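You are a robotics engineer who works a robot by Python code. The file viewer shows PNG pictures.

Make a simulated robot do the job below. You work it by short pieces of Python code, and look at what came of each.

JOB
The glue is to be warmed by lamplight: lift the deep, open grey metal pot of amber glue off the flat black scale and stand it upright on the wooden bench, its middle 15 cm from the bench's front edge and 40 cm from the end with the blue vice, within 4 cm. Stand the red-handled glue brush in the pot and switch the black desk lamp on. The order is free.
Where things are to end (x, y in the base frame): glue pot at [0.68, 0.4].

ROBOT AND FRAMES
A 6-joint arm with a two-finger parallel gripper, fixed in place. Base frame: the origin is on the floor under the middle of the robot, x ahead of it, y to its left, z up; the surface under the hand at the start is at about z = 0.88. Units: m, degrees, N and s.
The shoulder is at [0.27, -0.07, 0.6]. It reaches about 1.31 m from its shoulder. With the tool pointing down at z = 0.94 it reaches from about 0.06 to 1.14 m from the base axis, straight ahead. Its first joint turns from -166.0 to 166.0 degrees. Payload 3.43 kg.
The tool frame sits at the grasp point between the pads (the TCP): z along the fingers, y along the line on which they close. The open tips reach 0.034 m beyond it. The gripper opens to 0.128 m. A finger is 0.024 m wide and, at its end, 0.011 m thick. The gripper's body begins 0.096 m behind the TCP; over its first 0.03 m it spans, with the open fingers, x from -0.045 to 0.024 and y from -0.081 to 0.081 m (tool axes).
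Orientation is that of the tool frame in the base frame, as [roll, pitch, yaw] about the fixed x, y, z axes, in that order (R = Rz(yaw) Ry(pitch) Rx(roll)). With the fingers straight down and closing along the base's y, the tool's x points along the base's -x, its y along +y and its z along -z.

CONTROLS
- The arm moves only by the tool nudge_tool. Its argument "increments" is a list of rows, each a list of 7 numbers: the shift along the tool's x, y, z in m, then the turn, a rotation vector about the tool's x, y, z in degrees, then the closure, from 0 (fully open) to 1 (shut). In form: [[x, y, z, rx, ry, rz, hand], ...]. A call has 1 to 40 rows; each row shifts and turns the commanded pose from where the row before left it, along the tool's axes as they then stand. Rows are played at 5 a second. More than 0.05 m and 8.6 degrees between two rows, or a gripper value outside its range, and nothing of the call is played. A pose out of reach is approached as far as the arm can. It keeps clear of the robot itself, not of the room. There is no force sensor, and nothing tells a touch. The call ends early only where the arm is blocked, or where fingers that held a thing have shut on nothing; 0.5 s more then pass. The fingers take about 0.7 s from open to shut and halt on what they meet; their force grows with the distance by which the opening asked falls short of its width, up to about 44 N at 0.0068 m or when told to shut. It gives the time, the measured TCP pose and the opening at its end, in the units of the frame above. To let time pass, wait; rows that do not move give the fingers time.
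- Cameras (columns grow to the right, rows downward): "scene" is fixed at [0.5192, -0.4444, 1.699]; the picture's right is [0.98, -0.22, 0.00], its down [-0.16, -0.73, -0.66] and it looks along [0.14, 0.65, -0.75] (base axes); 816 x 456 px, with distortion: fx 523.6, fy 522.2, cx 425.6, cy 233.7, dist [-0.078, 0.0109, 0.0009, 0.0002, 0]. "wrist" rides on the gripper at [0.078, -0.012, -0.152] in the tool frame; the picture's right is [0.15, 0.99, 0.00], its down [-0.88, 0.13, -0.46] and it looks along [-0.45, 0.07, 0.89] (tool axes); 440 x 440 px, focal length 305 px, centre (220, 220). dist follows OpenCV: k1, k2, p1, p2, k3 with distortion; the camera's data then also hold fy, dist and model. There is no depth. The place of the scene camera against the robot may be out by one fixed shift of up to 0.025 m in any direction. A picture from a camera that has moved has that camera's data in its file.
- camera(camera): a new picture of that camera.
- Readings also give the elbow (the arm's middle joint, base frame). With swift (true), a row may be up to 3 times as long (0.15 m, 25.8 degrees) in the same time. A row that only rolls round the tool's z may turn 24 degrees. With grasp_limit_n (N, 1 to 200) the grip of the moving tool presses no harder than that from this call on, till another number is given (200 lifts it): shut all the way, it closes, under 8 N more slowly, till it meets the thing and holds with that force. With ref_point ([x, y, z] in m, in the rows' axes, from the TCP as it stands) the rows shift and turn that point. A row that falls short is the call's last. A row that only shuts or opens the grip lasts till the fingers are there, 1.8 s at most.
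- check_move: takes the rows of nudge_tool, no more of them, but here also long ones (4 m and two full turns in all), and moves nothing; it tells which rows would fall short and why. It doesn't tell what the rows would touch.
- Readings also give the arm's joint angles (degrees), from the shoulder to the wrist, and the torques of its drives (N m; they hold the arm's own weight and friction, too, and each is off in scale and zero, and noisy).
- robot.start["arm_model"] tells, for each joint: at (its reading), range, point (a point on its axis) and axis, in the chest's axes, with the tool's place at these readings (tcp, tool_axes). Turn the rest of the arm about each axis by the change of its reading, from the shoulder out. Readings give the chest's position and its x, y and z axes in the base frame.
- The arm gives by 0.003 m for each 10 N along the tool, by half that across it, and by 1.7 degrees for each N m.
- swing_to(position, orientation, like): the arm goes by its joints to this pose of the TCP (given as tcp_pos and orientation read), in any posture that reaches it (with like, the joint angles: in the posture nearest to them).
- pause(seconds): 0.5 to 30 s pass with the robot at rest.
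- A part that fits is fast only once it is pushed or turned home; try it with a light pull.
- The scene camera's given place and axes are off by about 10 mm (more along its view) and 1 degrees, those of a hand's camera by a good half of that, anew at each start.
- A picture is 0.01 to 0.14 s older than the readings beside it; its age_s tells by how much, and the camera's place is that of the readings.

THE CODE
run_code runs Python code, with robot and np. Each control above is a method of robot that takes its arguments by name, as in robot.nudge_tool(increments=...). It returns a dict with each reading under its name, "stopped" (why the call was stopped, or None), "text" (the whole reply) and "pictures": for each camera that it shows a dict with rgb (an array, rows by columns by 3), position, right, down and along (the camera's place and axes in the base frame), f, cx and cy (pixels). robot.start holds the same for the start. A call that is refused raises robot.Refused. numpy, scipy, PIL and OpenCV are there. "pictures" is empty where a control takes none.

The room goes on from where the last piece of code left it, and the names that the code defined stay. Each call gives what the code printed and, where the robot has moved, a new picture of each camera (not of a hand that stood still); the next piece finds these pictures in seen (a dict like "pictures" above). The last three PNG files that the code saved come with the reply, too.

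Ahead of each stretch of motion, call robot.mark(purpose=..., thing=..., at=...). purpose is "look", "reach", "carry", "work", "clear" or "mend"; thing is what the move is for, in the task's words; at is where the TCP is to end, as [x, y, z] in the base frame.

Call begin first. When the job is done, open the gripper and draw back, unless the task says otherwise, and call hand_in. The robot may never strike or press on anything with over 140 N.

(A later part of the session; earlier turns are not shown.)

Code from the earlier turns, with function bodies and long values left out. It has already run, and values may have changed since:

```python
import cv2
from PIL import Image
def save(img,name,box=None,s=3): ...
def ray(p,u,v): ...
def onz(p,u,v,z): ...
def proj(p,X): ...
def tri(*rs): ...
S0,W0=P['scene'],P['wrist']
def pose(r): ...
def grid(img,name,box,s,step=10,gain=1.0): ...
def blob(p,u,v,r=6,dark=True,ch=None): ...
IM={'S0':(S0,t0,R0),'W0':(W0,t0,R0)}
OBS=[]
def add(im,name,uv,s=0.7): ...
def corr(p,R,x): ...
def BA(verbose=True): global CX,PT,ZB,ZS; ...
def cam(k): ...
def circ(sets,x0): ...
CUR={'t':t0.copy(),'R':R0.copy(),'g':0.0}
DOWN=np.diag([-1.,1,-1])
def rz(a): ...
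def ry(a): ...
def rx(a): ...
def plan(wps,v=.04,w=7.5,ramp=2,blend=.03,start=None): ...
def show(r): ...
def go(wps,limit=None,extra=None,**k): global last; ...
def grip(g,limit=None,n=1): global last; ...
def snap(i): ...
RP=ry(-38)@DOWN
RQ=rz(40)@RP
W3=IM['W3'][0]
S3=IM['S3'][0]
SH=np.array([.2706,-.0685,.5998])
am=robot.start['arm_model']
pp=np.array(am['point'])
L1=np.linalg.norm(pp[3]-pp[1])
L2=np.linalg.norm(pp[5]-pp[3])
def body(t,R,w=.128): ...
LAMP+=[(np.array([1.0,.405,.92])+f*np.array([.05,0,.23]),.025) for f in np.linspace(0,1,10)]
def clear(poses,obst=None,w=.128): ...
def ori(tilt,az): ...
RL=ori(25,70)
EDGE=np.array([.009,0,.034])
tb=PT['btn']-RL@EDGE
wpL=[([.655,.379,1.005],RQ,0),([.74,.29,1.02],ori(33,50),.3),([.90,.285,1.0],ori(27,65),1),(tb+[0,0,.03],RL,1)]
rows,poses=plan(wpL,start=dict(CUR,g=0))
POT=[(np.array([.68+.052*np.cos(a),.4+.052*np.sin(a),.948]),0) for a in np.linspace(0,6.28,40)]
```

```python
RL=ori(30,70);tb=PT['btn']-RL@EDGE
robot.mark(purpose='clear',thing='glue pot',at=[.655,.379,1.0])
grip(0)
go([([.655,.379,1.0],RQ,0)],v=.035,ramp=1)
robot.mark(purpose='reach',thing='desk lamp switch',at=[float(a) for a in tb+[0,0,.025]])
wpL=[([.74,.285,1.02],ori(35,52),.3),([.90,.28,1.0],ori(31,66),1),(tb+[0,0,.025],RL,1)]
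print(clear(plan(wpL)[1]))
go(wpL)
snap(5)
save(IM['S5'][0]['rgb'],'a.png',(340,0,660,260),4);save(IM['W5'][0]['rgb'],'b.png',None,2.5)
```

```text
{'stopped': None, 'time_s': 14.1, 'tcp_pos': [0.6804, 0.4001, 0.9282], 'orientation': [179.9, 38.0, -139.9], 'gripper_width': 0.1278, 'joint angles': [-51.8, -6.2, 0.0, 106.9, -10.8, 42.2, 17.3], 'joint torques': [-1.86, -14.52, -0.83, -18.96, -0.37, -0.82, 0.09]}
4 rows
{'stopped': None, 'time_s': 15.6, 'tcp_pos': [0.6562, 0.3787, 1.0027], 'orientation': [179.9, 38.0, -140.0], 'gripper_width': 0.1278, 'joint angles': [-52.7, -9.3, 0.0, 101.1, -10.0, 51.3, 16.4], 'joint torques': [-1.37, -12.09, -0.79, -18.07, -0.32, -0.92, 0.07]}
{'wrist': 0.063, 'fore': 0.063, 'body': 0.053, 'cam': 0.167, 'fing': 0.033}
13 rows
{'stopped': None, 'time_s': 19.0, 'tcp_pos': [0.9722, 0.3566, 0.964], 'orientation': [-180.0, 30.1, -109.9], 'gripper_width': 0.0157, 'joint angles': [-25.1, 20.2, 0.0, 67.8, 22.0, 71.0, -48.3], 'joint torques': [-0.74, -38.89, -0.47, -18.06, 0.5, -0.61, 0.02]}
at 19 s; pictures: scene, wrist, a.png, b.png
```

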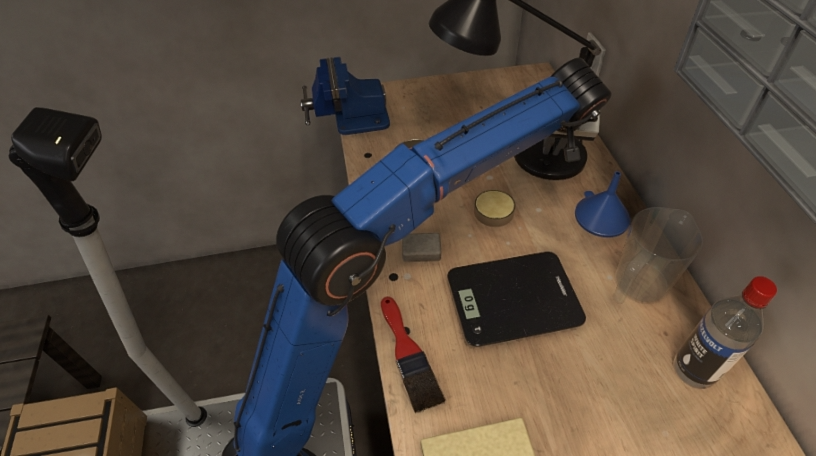

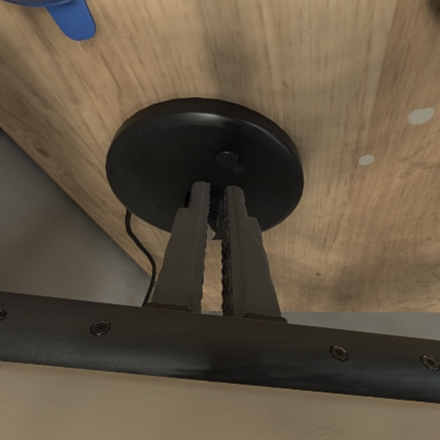

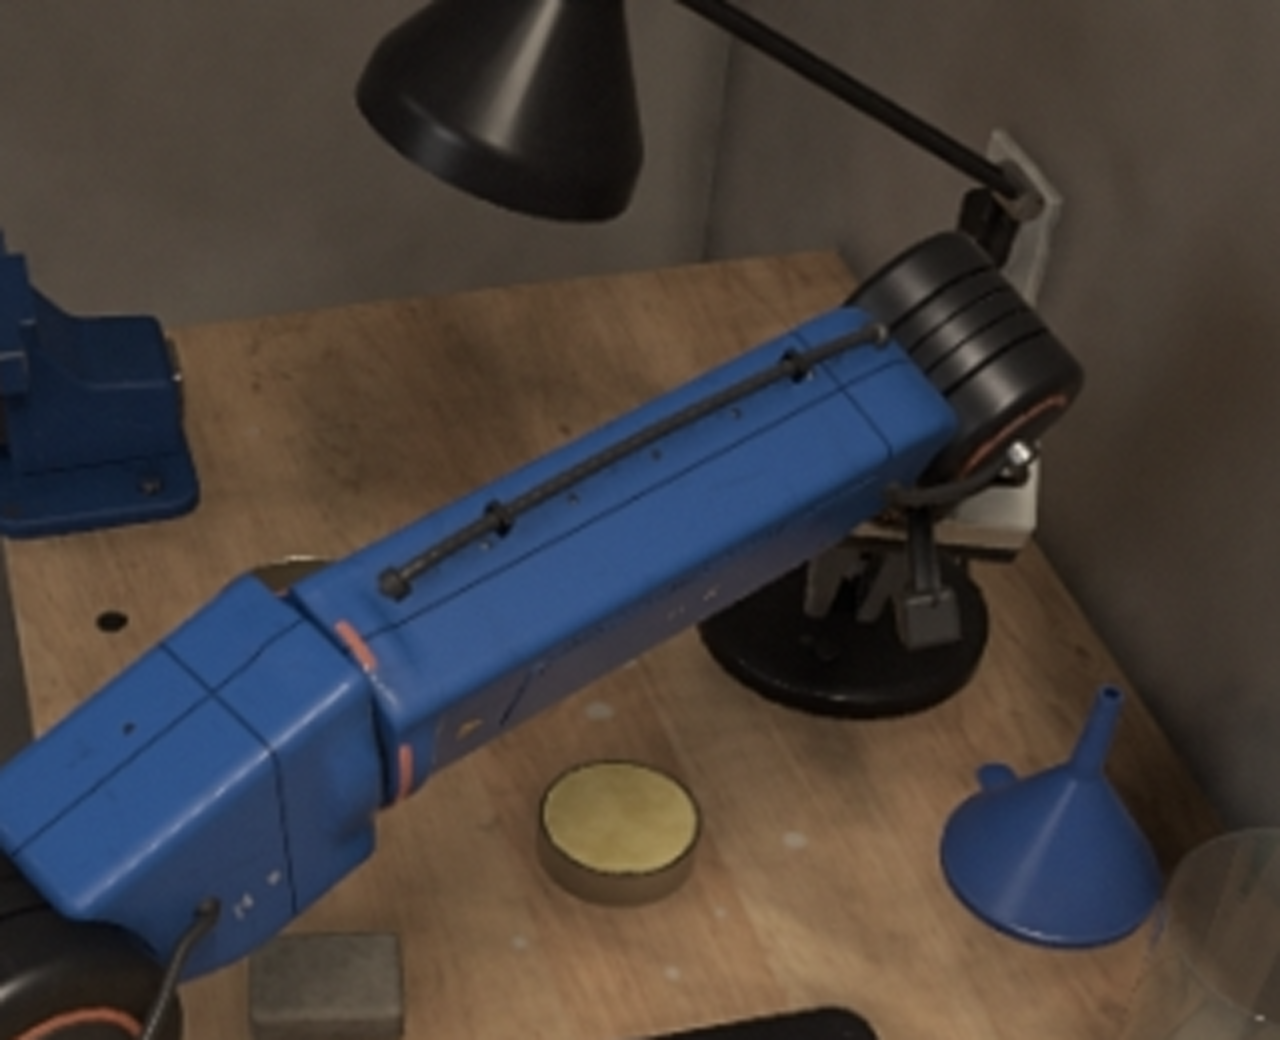

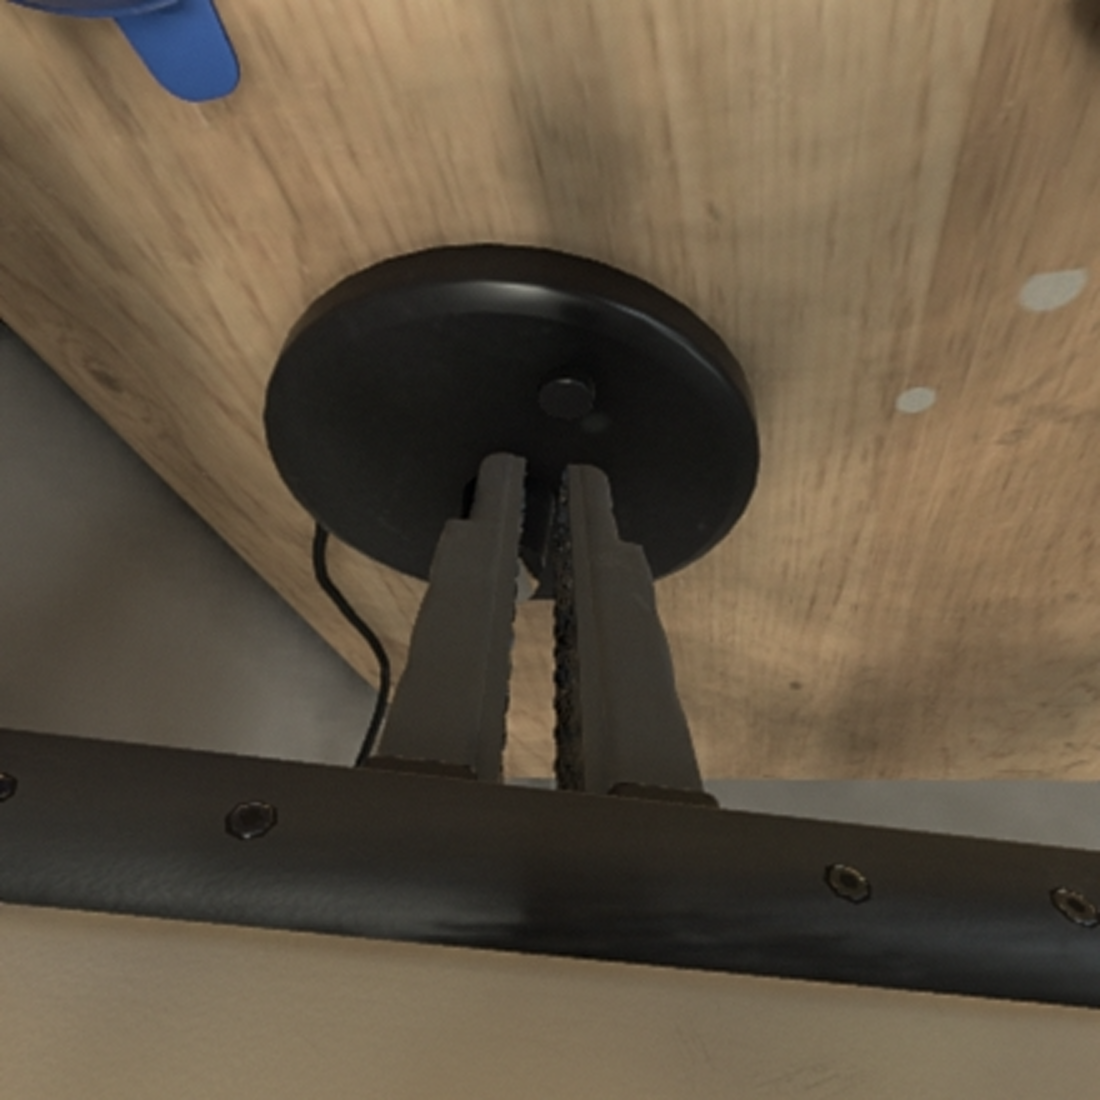

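```python
r=robot.camera(camera='wrist');print(r['text'])
W5=r['pictures']['wrist'];IM['W5']=(W5,*pose(last))
add('W5','btn',np.array((566,399))/2.5-.5,.7)
add('W5','b_s7',np.array((1052,290))/2.5-.5,1)
add('W5','b_s8',np.array((915,400))/2.5-.5,.7);add('S3','b_s8',blob(S3,496,164.5,5,0,2))
BA(False);print(PT['btn'])
t,R=pose(last);print('edge',t+R@EDGE,proj(cam('W5'),t+R@np.array([.011,0,.034])),'cmd',CUR['t'],t)
grid(W5['rgb'],'a.png',(170,120,270,220),9,gain=1.8)
```

```text
taken
scene [ 0.0062 -0.006  -0.0094] [-0.805   0.4433  0.6535] wrist [ 0.005   0.0017 -0.0039] [-0.0551 -0.1712 -0.0205] z [0.8786 0.8952] [0.0007 0.001 ]
res W0 b_s4 [-1.0602 -0.0508]
res W1 s_d3 [ 1.415  -0.0085]
[0.9709 0.3638 0.9037]
edge [0.9754 0.3653 0.9301] [[217.5838 186.9926]] cmd [0.9722 0.3559 0.9609] [0.9722 0.3566 0.964 ]
at 19 s; pictures: a.png
```

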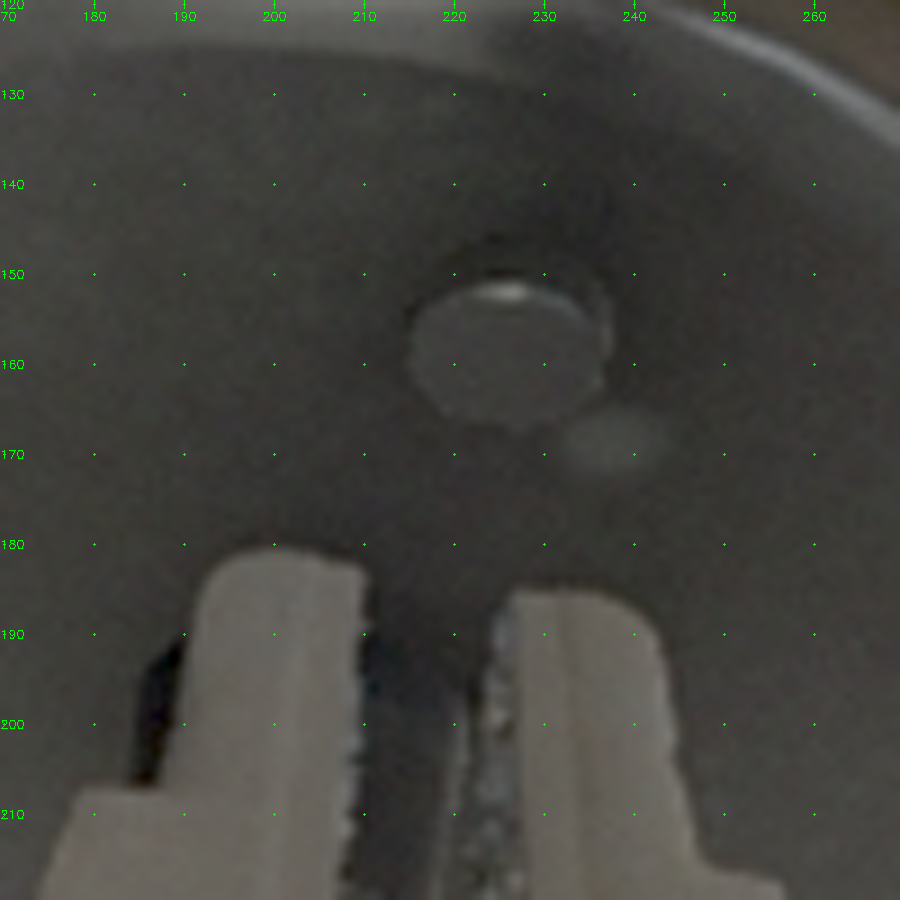

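```python
EDGE=np.array([.011,0,.034]);tb=PT['btn']-RL@EDGE
robot.mark(purpose='work',thing='desk lamp switch',at=[float(a) for a in tb-[0,0,.008]])
r=go([(tb+[0,0,.004],RL,1)],v=.012,ramp=1)
if r['gripper_width']<.004:
    go([(tb-[0,0,.008],RL,1)],v=.004,ramp=0)
snap(6)
save(IM['W6'][0]['rgb'],'b.png',None,2)
```

```text
3 rows
{'stopped': None, 'time_s': 20.3, 'tcp_pos': [0.9685, 0.3561, 0.9432], 'orientation': [-179.9, 30.1, -109.8], 'gripper_width': 0.0, 'joint angles': [-25.2, 19.6, 0.0, 71.0, 22.2, 68.5, -49.2], 'joint torques': [-1.05, -38.22, -0.75, -18.67, 0.33, -0.48, 0.04]}
4 rows
{'stopped': None, 'time_s': 21.4, 'tcp_pos': [0.9679, 0.3569, 0.9363], 'orientation': [-179.9, 30.2, -109.8], 'gripper_width': 0.0, 'joint angles': [-25.2, 19.5, 0.0, 71.9, 22.5, 67.7, -49.6], 'joint torques': [0.19, -30.86, -0.77, -13.33, -0.61, -0.26, -0.01]}
at 21 s; pictures: scene, wrist, b.png
```

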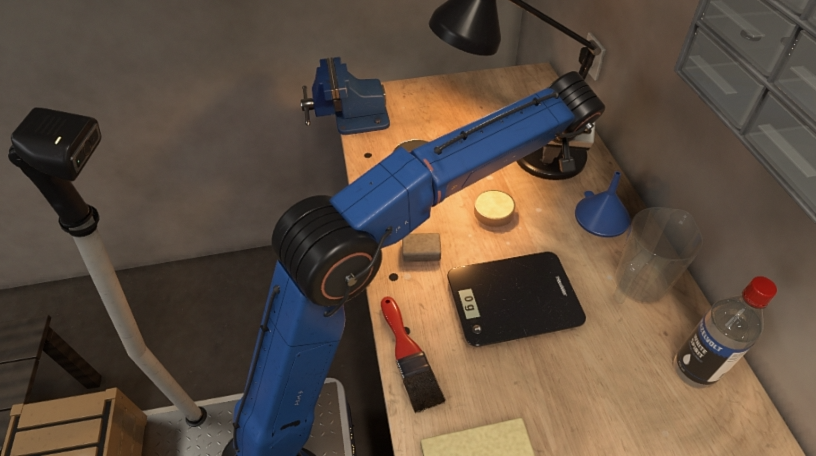

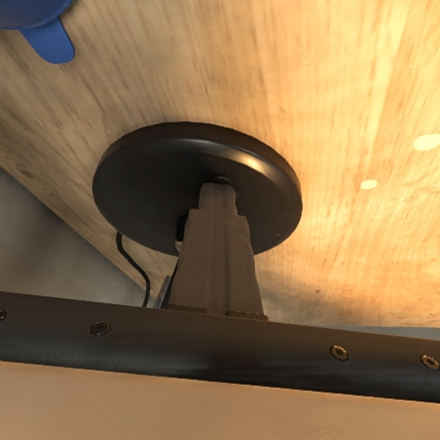

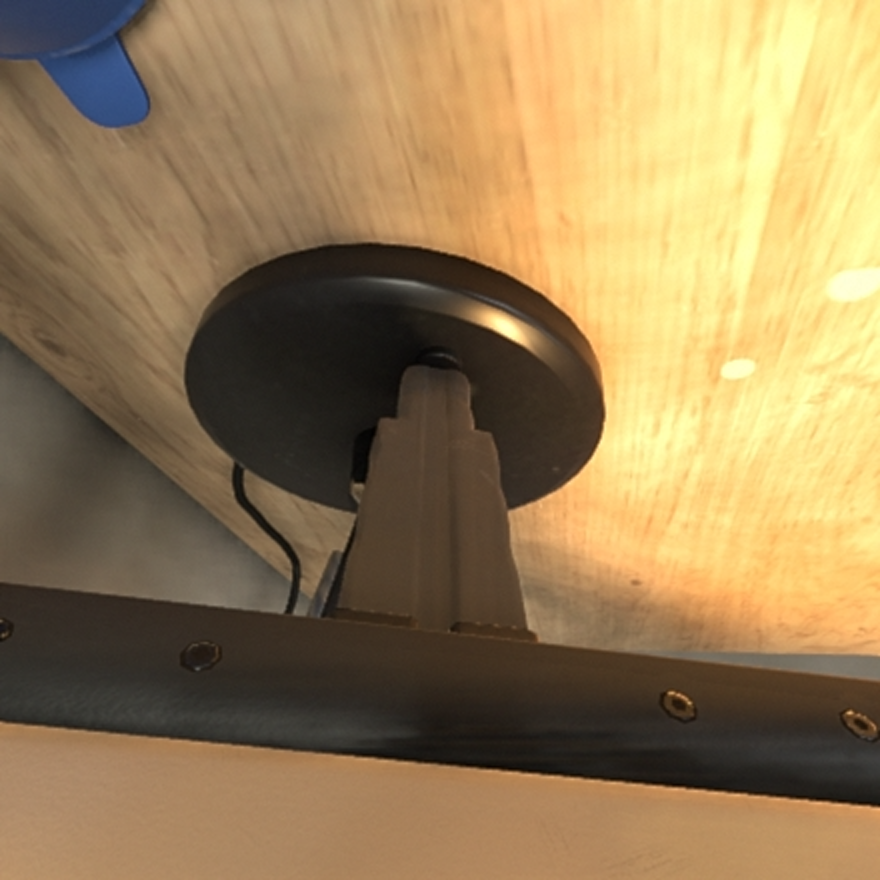

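```python
S=cam('S0')
B={n:onz(S,350+uv[0]/7-.5,280+uv[1]/7-.5,z) for n,uv,z in [('end',(258,117),.888),('hole',(263,150),.891),('nl',(322,395),.886),('nr',(388,365),.886),('fl',(328,560),.891),('fr',(510,500),.891),('bl',(457,928),.883),('br',(668,845),.883)]}
neck=(B['nl']+B['nr'])/2;tip=(B['bl']+B['br'])/2;d=B['hole']-tip;azB=np.degrees(np.arctan2(d[1],d[0]));print(neck,tip,azB)
RB=ori(-15,azB);GP=np.array([0,0,.029])
tg=np.array([neck[0],neck[1],.888])-RB@GP;pre=tg-.06*RB[:,2];print(tg,pre)
w1=[(tb+[-.008,-.022,.045],RL,1)]
w2=[([.88,.24,1.02],ori(22,76),.85),(pre+[.03,.02,.03],RB,.6),(pre,RB,.6)]
rows,poses=plan(w1+w2);c=clear(poses[3:],w=.05);print(c,robot.check_move(increments=rows)['text'])
assert min(c.values())>.03
robot.mark(purpose='clear',thing='desk lamp switch',at=[float(a) for a in w1[0][0]])
go(w1,ramp=1)
robot.mark(purpose='reach',thing='glue brush',at=[float(a) for a in tg])
go(w2,v=.045)
snap(7)
save(IM['S7'][0]['rgb'],'a.png',None,2);grid(IM['W7'][0]['rgb'],'b.png',(100,0,340,330),4,step=20)
```

```text
[0.5737 0.0098 0.886 ] [ 0.5968 -0.128   0.883 ] 99.55801571995289
[0.5724 0.0172 0.916 ] [0.5698 0.0325 0.974 ]
{'wrist': 0.079, 'fore': 0.087, 'body': 0.065, 'cam': 0.193, 'fing': 0.083} every row is in reach
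3 rows
{'stopped': None, 'time_s': 22.5, 'tcp_pos': [0.9626, 0.3341, 0.9862], 'orientation': [-179.9, 30.0, -109.9], 'gripper_width': 0.0, 'joint angles': [-23.9, 18.4, 0.0, 67.8, 22.1, 73.1, -48.8], 'joint torques': [-1.41, -35.96, -0.74, -18.05, 0.46, -0.55, -0.03]}
14 rows
{'stopped': None, 'time_s': 26.3, 'tcp_pos': [0.5693, 0.0334, 0.9752], 'orientation': [-179.9, -15.2, -80.5], 'gripper_width': 0.0511, 'joint angles': [-30.6, -19.8, 0.0, 107.5, -14.4, 97.6, -70.1], 'joint torques': [-1.51, -1.78, -0.6, -17.53, -0.5, 0.04, 0.08]}
at 26 s; pictures: scene, wrist, a.png, b.png
```

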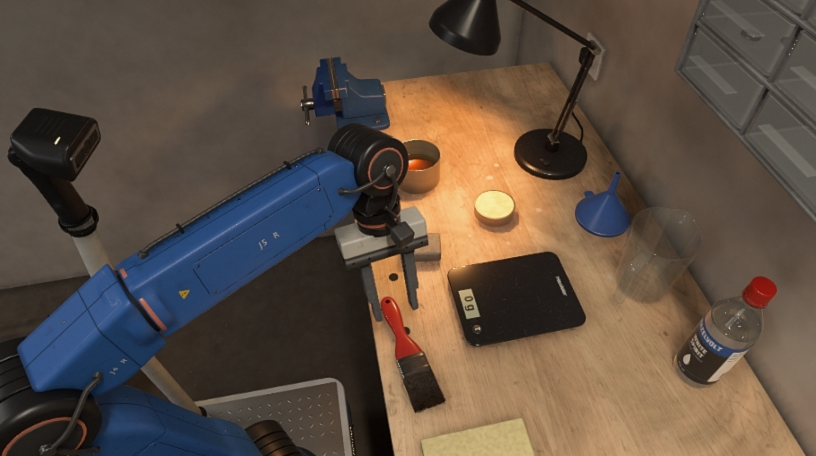

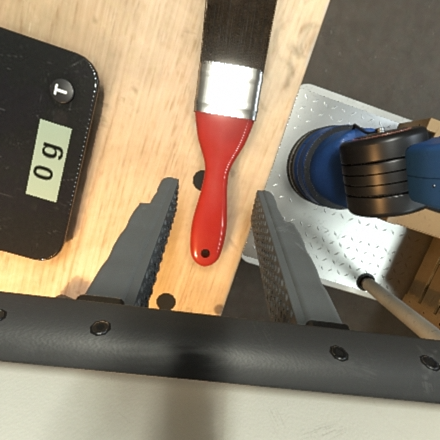

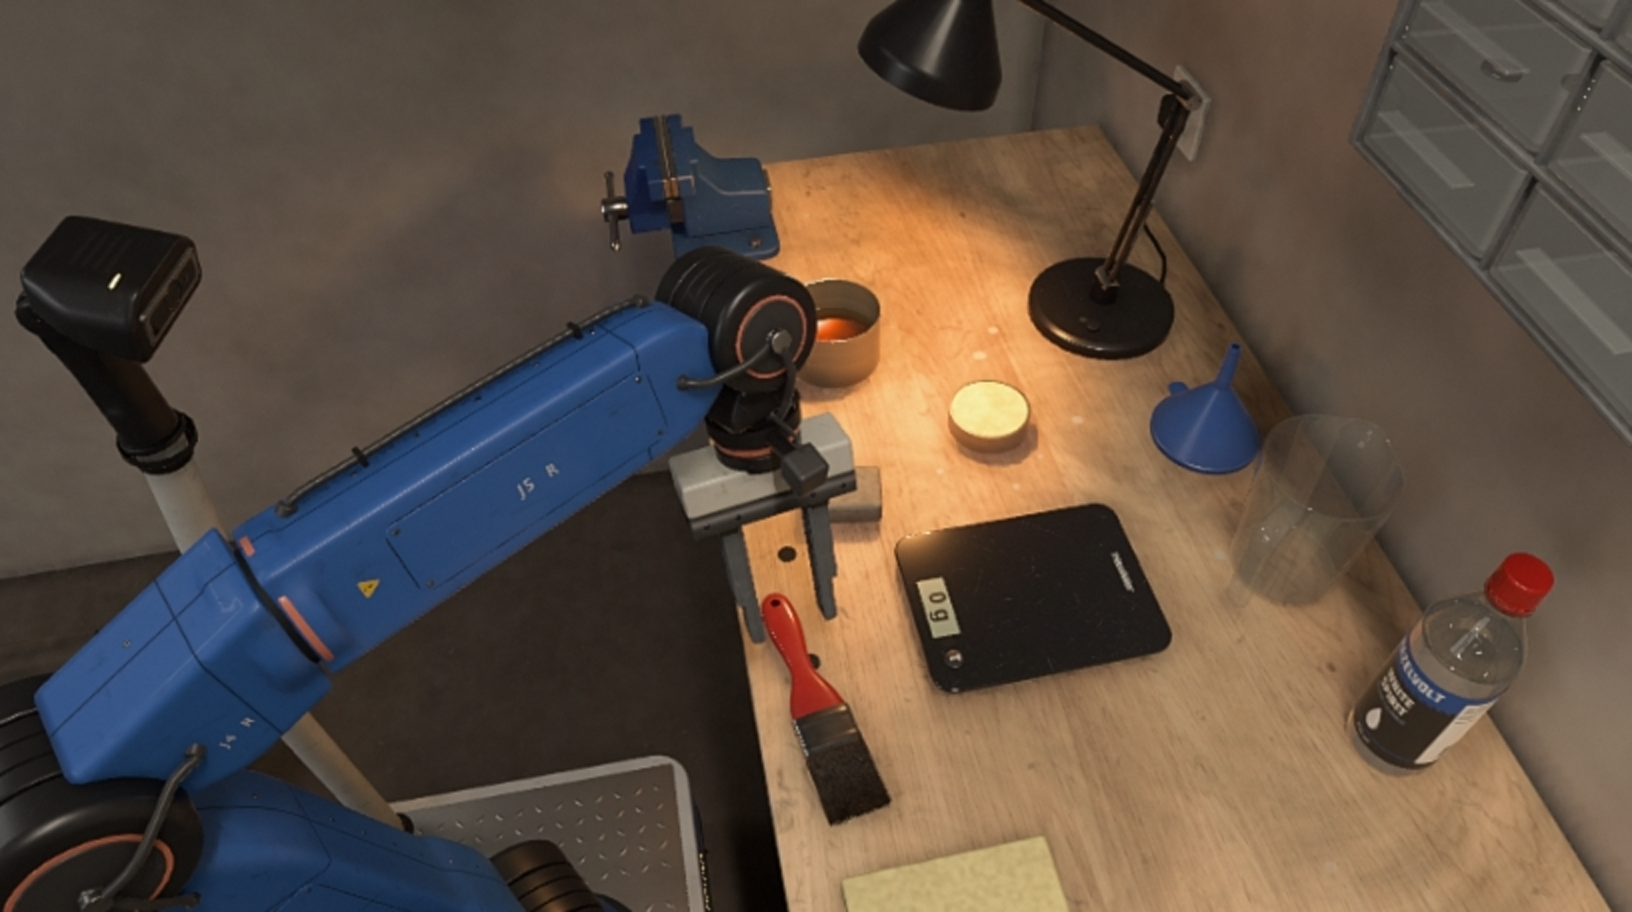

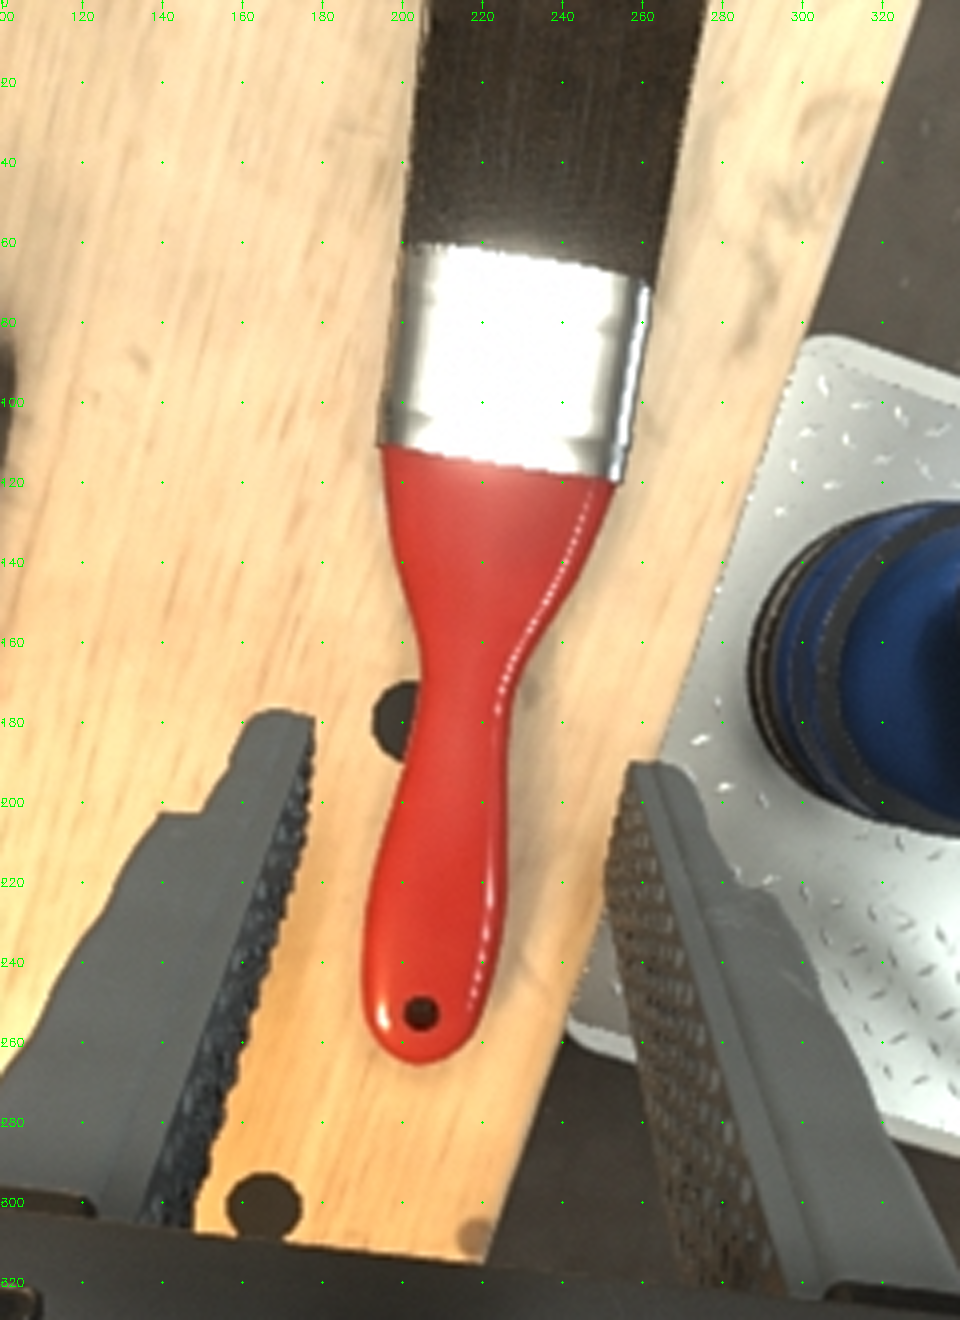

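```python
W7=IM['W7'][0];S7=IM['S7'][0]
add('W7','b_h1',(165.5,301.3))
add('W7','hole',(204.8,253));add('S0','hole',(350+263/7-.5,280+150/7-.5))
add('W7','b_k',(218.5,308.5),1);add('S0','b_k',(350+123/7-.5,280+33/7-.5),.7)
add('W7','b_m',(134,89),1.5);add('S0','b_m',(350+726/7-.5,280+489/7-.5),1);add('W1','b_m2',(181/2.5,242/2.5),1);OBS.pop()
add('W7','fr',(194,110.5),1);add('S0','fr',(350+513/7-.5,280+498/7-.5),1)
add('W7','fl',(254.5,120),1);add('S0','fl',(350+324/7-.5,280+562/7-.5),1)
g=cv2.cvtColor(W7['rgb'],cv2.COLOR_RGB2GRAY)
c=cv2.cornerSubPix(g,np.array([[[57,202]],[[40,119]],[[26,194]],[[72,128]]],np.float32),(3,3),(-1,-1),(3,30,.01))[:,0];print(c)
for k,uv in zip(['s_d1','s_d2','s_d3','s_d4'],c): add('W7',k,uv)
BA()
W=cam('W7')
red=(W7['rgb'][...,0].astype(int)-W7['rgb'][...,1])>75
for v in range(125,262,8):
    u=np.where(red[v,185:258])[0]+185
    a,b=onz(W,u.min()-.5,v,.886),onz(W,u.max()+.5,v,.886);print(v,(a+b)/2,round(np.linalg.norm(a-b),4))
grid(W0['rgb'],'a.png',(10,0,230,40),6)
```

```text
[[ 55.4714 202.0515]
 [ 39.6786 118.104 ]
 [ 25.1297 192.8287]
 [ 71.6022 128.53  ]]
scene [ 0.0061 -0.0057 -0.0101] [-0.7911  0.4228  0.6503] wrist [ 0.0049  0.0017 -0.0036] [-0.081  -0.1864 -0.0355] z [0.8785 0.8952] [0.0006 0.0009]
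res W0 b_s4 [-1.0878 -0.0645]
res W1 s_d3 [1.2599 0.0425]
b_corner [1.1506 0.8002 0.8785] [0.0041 0.0047 0.0007]
b_h1 [0.5829 0.1399 0.8784] [0.0006 0.0006 0.0007]
b_h2 [0.5828 0.2604 0.8785] [0.0009 0.001  0.0007]
b_h3 [0.5839 0.3809 0.8785] [0.0005 0.0006 0.0007]
b_k [0.5321 0.1324 0.8785] [0.0009 0.001  0.0007]
b_m [ 0.6578 -0.0351  0.8785] [0.001  0.001  0.0007]
b_s1 [0.6089 0.1365 0.8785] [0.0008 0.0009 0.0007]
b_s2 [0.9143 0.248  0.8784] [0.0011 0.0011 0.0007]
b_s3 [0.9872 0.0503 0.8785] [0.0011 0.0009 0.0007]
b_s4 [0.7524 0.2087 0.8784] [0.0007 0.0008 0.0007]
b_s5 [0.8222 0.1736 0.8784] [0.0008 0.0008 0.0007]
b_s6 [0.8588 0.2068 0.8784] [0.0011 0.001  0.0007]
b_s7 [0.8409 0.3669 0.8787] [0.0007 0.0005 0.0006]
b_s8 [0.8682 0.4057 0.8785] [0.0007 0.001  0.0007]
btn [0.9709 0.3641 0.9036] [0.0006 0.0007 0.0008]
fl [ 0.557  -0.0406  0.892 ] [0.0008 0.0008 0.0032]
fr [ 0.6053 -0.0327  0.8908] [0.0008 0.0008 0.0034]
hole [0.5623 0.0785 0.8915] [0.0007 0.0019 0.0047]
s_d1 [0.6922 0.0704 0.8953] [0.0005 0.0005 0.001 ]
s_d2 [0.717  0.0097 0.8952] [0.0005 0.0004 0.001 ]
s_d3 [0.7169 0.0709 0.8952] [0.0005 0.0005 0.0009]
s_d4 [0.6922 0.0097 0.8952] [0.0004 0.0004 0.001 ]
125 [ 0.5789 -0.03    0.886 ] 0.0453
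133 [ 0.5782 -0.0235  0.886 ] 0.0431
141 [ 0.5766 -0.0173  0.886 ] 0.0391
149 [ 0.5759 -0.0107  0.886 ] 0.0335
157 [ 0.5751 -0.0041  0.886 ] 0.0278
165 [0.5739 0.0025 0.886 ] 0.0228
173 [0.5735 0.0094 0.886 ] 0.0195
181 [0.5727 0.0162 0.886 ] 0.0205
189 [0.5715 0.023  0.886 ] 0.0223
197 [0.5703 0.0299 0.886 ] 0.0242
205 [0.5694 0.0369 0.886 ] 0.0269
213 [0.5682 0.0439 0.886 ] 0.0288
221 [0.5669 0.051  0.886 ] 0.0307
229 [0.5656 0.0582 0.886 ] 0.0309
237 [0.5643 0.0654 0.886 ] 0.031
245 [0.5634 0.0729 0.886 ] 0.0303
253 [0.5617 0.0802 0.886 ] 0.0278
261 [0.5599 0.0876 0.886 ] 0.0198
at 26 s; pictures: a.png
```

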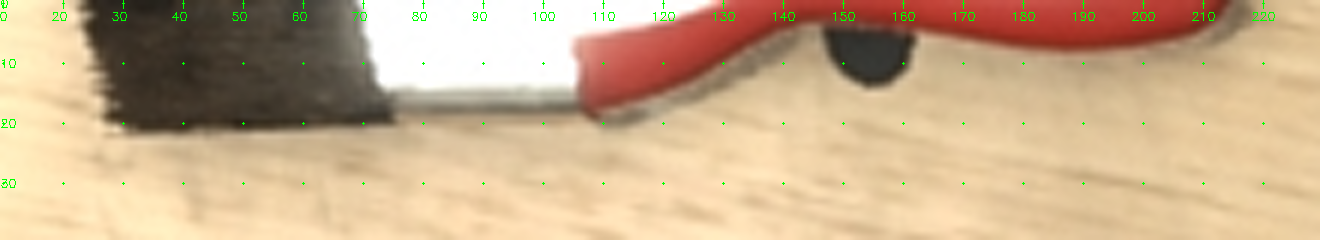

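```python
RB=ori(-15,99.3)
go([([.5718,.021,.915],RB,.6)],v=.022,ramp=2)
snap(8)
grip(1,limit=30)
snap(9)
grid(IM['W8'][0]['rgb'],'a.png',(100,0,340,330),3,step=20);grid(IM['W9'][0]['rgb'],'b.png',(100,0,340,330),3,step=20)
grid(IM['S9'][0]['rgb'],'c.png',(350,280,490,430),7)
```

```text
5 rows
{'stopped': None, 'time_s': 27.8, 'tcp_pos': [0.5735, 0.0226, 0.9168], 'orientation': [-179.9, -15.2, -80.5], 'gripper_width': 0.0511, 'joint angles': [-28.4, -20.6, 0.0, 114.9, -14.4, 90.6, -70.6], 'joint torques': [-1.47, -1.63, -0.51, -17.62, -0.55, -0.01, 0.07]}
{'stopped': None, 'time_s': 29.2, 'tcp_pos': [0.5731, 0.0224, 0.9171], 'orientation': [179.9, -15.0, -80.4], 'gripper_width': 0.0246, 'joint angles': [-28.2, -20.6, 0.0, 114.8, -14.2, 90.7, -70.9], 'joint torques': [-0.92, -1.54, -0.67, -16.81, -0.38, 0.06, 0.0]}
at 29 s; pictures: scene, wrist, a.png, b.png, c.png
```

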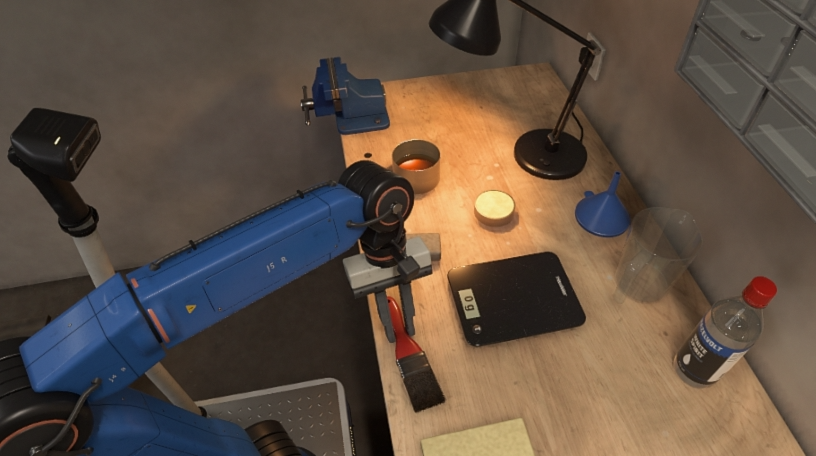

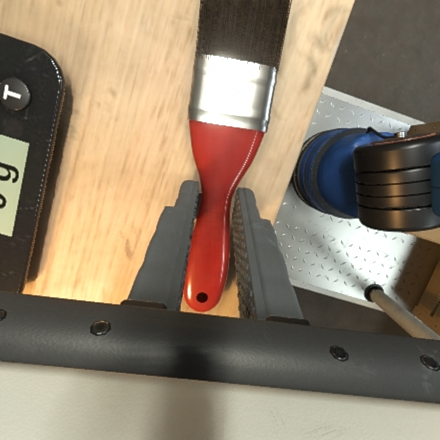

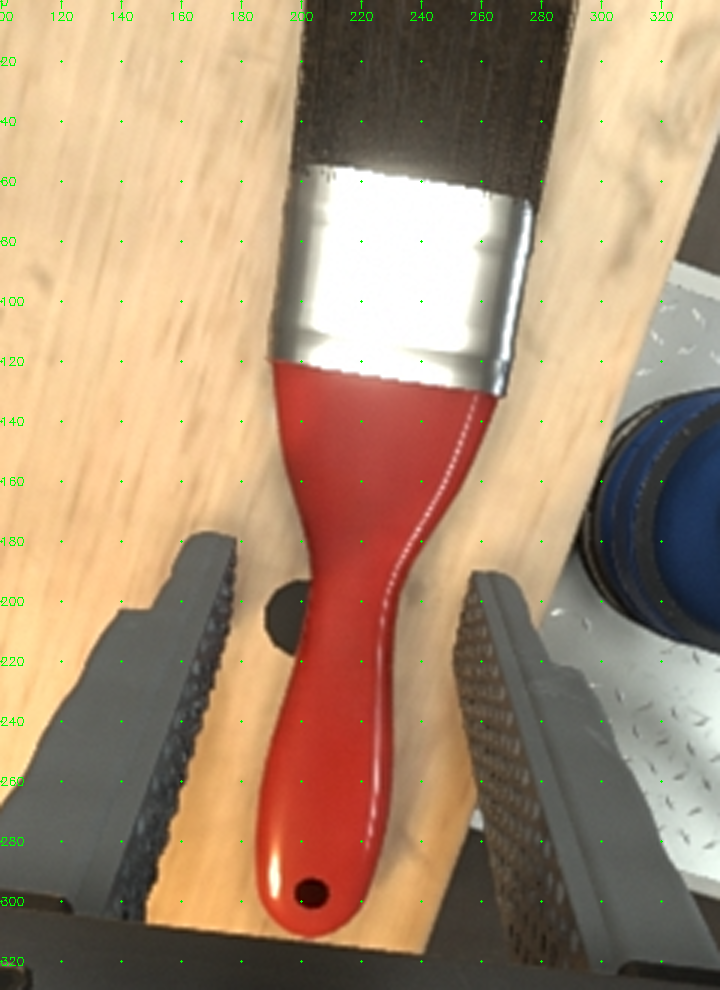

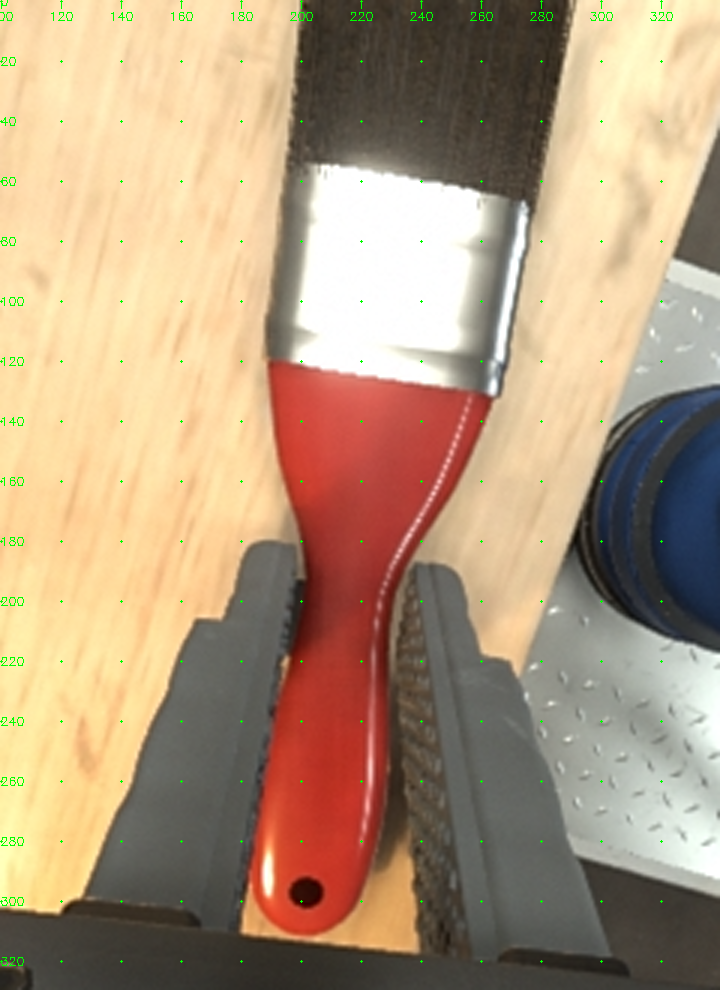

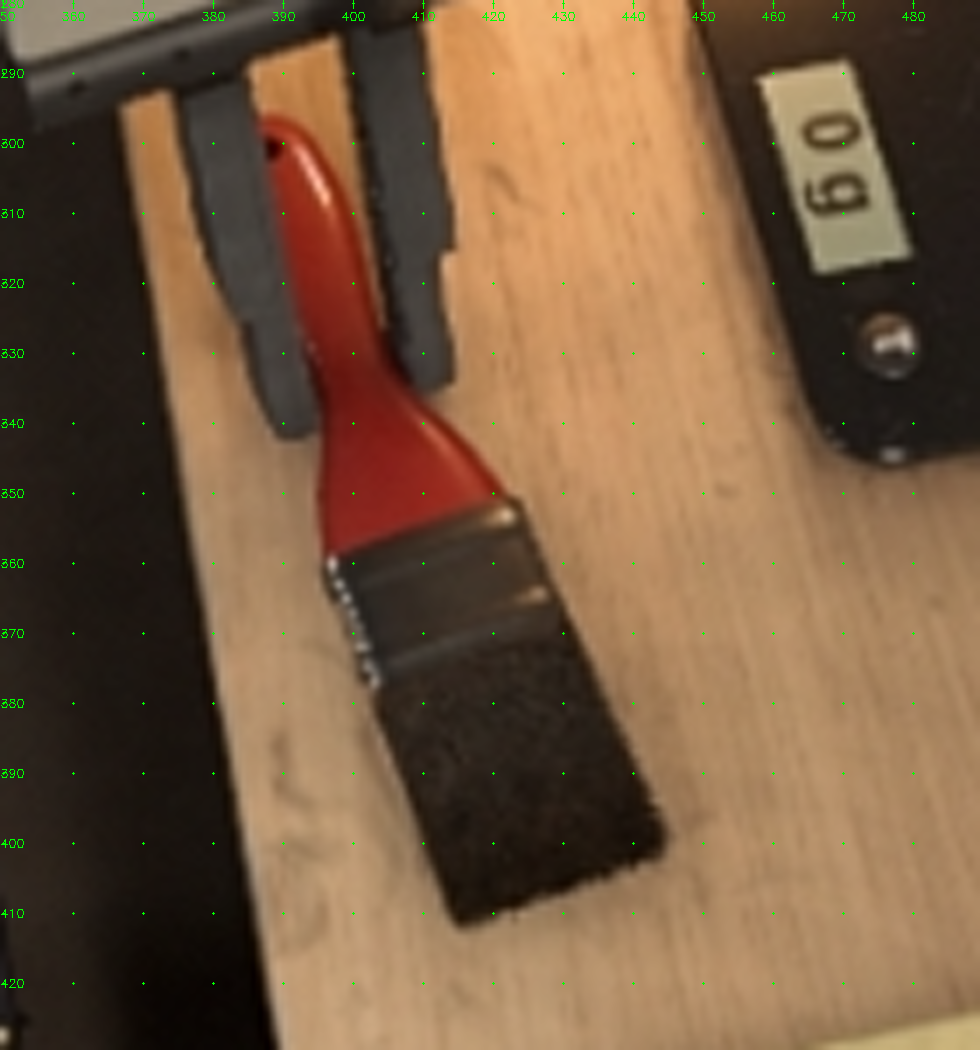

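```python
S=cam('S9');t9,R9=pose(last)
bl,br=onz(S,415,412,.884),onz(S,444.7,400.3,.884);tip=(bl+br)/2;tip[2]=.8855
hole=onz(cam('W9'),201.5,297,.891);hole[2]=.8855
print(bl,br,np.linalg.norm(bl-br),tip,hole)
TIP=R9.T@(tip-t9);HOLE=R9.T@(hole-t9);AX=(HOLE-TIP)/np.linalg.norm(HOLE-TIP);print('tool',TIP,HOLE,AX)
img=IM['S9'][0]['rgb']
def overlay(img,c,curves,name,box,s,gain=1.):
    a=np.array(img)[box[1]:box[3],box[0]:box[2]];a=(255*(a/255.)**(1/gain)).astype(np.uint8)
    a=cv2.resize(a,None,fx=s,fy=s,interpolation=cv2.INTER_CUBIC)
    for X in curves:
        for u,v in proj(c,X): cv2.circle(a,(int((u-box[0]+.5)*s),int((v-box[1]+.5)*s)),2,(0,255,255),-1)
    Image.fromarray(a).save(name)
def ring(x,y,z,r,n=24): return np.array([[x+r*np.cos(a),y+r*np.sin(a),z] for a in np.linspace(0,2*np.pi,n,endpoint=False)])
PC=np.array([.680,.3995])
overlay(img,S,[ring(*PC,.948,.0525),ring(*PC,.879,.0525)],'a.png',(375,125,455,205),10)
def place(h,th,off,z):
    R=ori(90-th-15,h);hv=np.array([np.cos(np.radians(h)),np.sin(np.radians(h)),0])
    return np.r_[PC,z]+off*hv-R@TIP,R
H=62
tA,RA=place(H,11,.015,.972);tF,_=place(H,11,.0235,.881);print(tA,tF)
tM=tA-.10*np.array([np.cos(np.radians(H)),np.sin(np.radians(H)),0])+[0,0,.005]
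wc=[(CUR['t']+[0,0,.05],RB,1),([.60,.15,1.085],ori(22,84),1),(tM,RA,1)]
rows,poses=plan(wc+[(tA,RA,1),(tF,RA,1)])
print(len(rows),clear(poses,w=.06),robot.check_move(increments=rows)['text'])
for t,R in poses:
    e=t+R@(TIP+.22*AX);print(t,t+R@TIP,round(np.linalg.norm(e-LAMP[0][0])-LAMP[0][1],3))
```

```text
[ 0.5717 -0.1327  0.884 ] [ 0.622  -0.1236  0.884 ] 0.0510876543802563 [ 0.5969 -0.1281  0.8855] [0.5637 0.0784 0.8855]
tool [0.139  0.0015 0.07  ] [-0.063  -0.0001  0.0158] [-0.9659 -0.0077 -0.2588]
[0.6875 0.4103 1.1276] [0.6915 0.4178 1.0366]
20 {'wrist': 0.108, 'fore': 0.164, 'body': 0.032, 'cam': 0.151, 'fing': 0.028} every row is in reach
[0.5718 0.021  0.9281] [ 0.5949 -0.1296  0.8965] 0.425
[0.5723 0.0233 0.9526] [ 0.5947 -0.1271  0.9193] 0.406
[0.5756 0.0383 0.981 ] [ 0.5934 -0.1097  0.9363] 0.372
[0.5808 0.062  1.0031] [ 0.5915 -0.0804  0.9412] 0.333
[0.586  0.0858 1.0252] [ 0.5899 -0.0486  0.9467] 0.294
[0.5912 0.1095 1.0473] [ 0.5887 -0.0146  0.9534] 0.257
[0.5964 0.1333 1.0694] [0.5879 0.0215 0.9614] 0.222
[0.602  0.1582 1.0859] [0.5895 0.0602 0.9656] 0.189
[0.6082 0.1848 1.0946] [0.5945 0.1014 0.9639] 0.161
[0.6145 0.2116 1.102 ] [0.601  0.1439 0.9625] 0.135
[0.6208 0.2384 1.1095] [0.6087 0.1872 0.963 ] 0.11
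[0.6272 0.2652 1.1169] [0.6176 0.2311 0.9653] 0.088
[0.6335 0.292  1.1243] [0.6276 0.2752 0.9697] 0.068
[0.6417 0.32   1.1303] [0.6398 0.3178 0.9747] 0.049
[0.6568 0.3525 1.1309] [0.6563 0.355  0.9753] 0.028
[0.675  0.3868 1.1286] [0.6746 0.3893 0.973 ] 0.015
[0.6868 0.409  1.1119] [0.6863 0.4114 0.9563] 0.022
[0.6898 0.4146 1.0757] [0.6893 0.417  0.9201] 0.046
[0.6909 0.4167 1.0496] [0.6905 0.4192 0.894 ] 0.066
[0.6915 0.4178 1.0366] [0.691  0.4202 0.881 ] 0.077
at 29 s; pictures: scene, wrist, a.png
```

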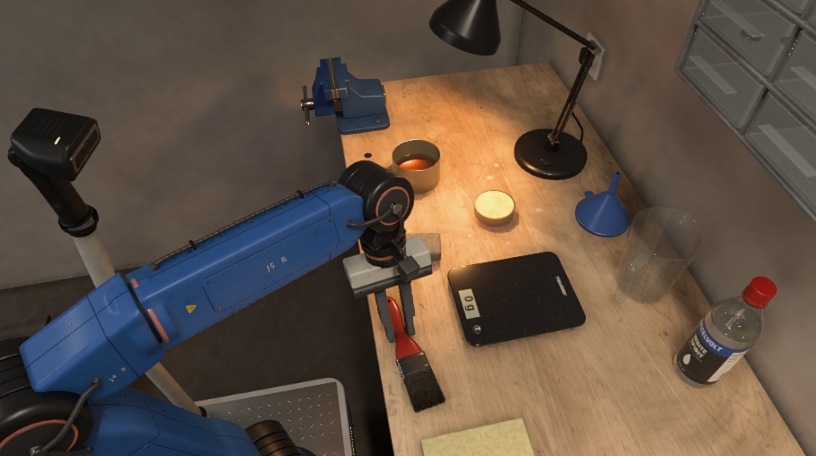

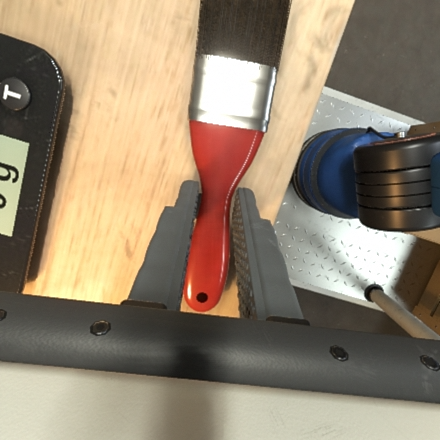

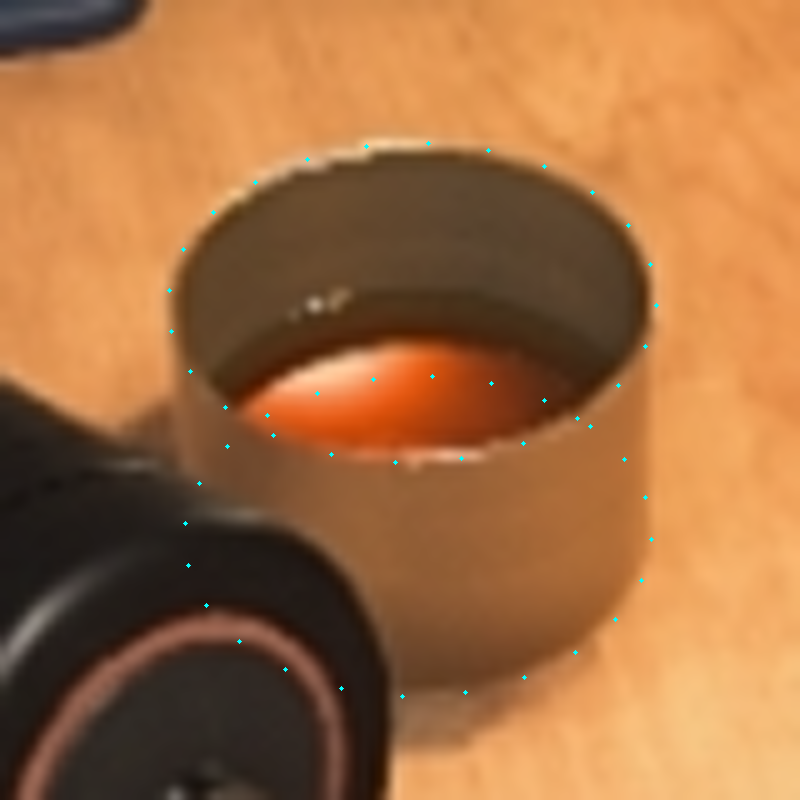

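```python
H=66
tM,RA=place(H,11,-.08,.97);tF,_=place(H,11,.0235,.881)
wc=[(CUR['t']+[0,0,.05],RB,1),([.60,.15,1.085],ori(22,85),1),(tM,RA,1)]
robot.mark(purpose='carry',thing='glue brush',at=[float(a) for a in tF])
go(wc,v=.035,w=6.5,ramp=3)
snap(10)
def brushpts(t,R):
    Y=np.array([0,1.,0]);Y-=AX*(Y@AX)
    return np.array([t+R@(TIP+s*AX+w*Y) for s,w in[(0,-.0255),(0,.0255),(.057,-.024),(.057,.024),(.093,-.024),(.093,.024),(.209,0),(.221,0)]])
overlay(IM['S10'][0]['rgb'],cam('S10'),[brushpts(*pose(last))],'a.png',(330,10,510,220),5)
overlay(IM['W10'][0]['rgb'],cam('W10'),[brushpts(*pose(last)),ring(*PC,.948,.0525)],'b.png',(0,0,440,440),2.5)
```

```text
18 rows
{'stopped': None, 'time_s': 33.3, 'tcp_pos': [0.647, 0.3234, 1.1278], 'orientation': [-179.4, 64.2, -113.6], 'gripper_width': 0.0244, 'joint angles': [-33.6, -18.8, 0.0, 104.3, 44.0, 43.5, -50.7], 'joint torques': [-0.88, -3.36, -0.73, -18.98, 0.6, -0.91, 0.1]}
at 33 s; pictures: scene, wrist, a.png, b.png
```

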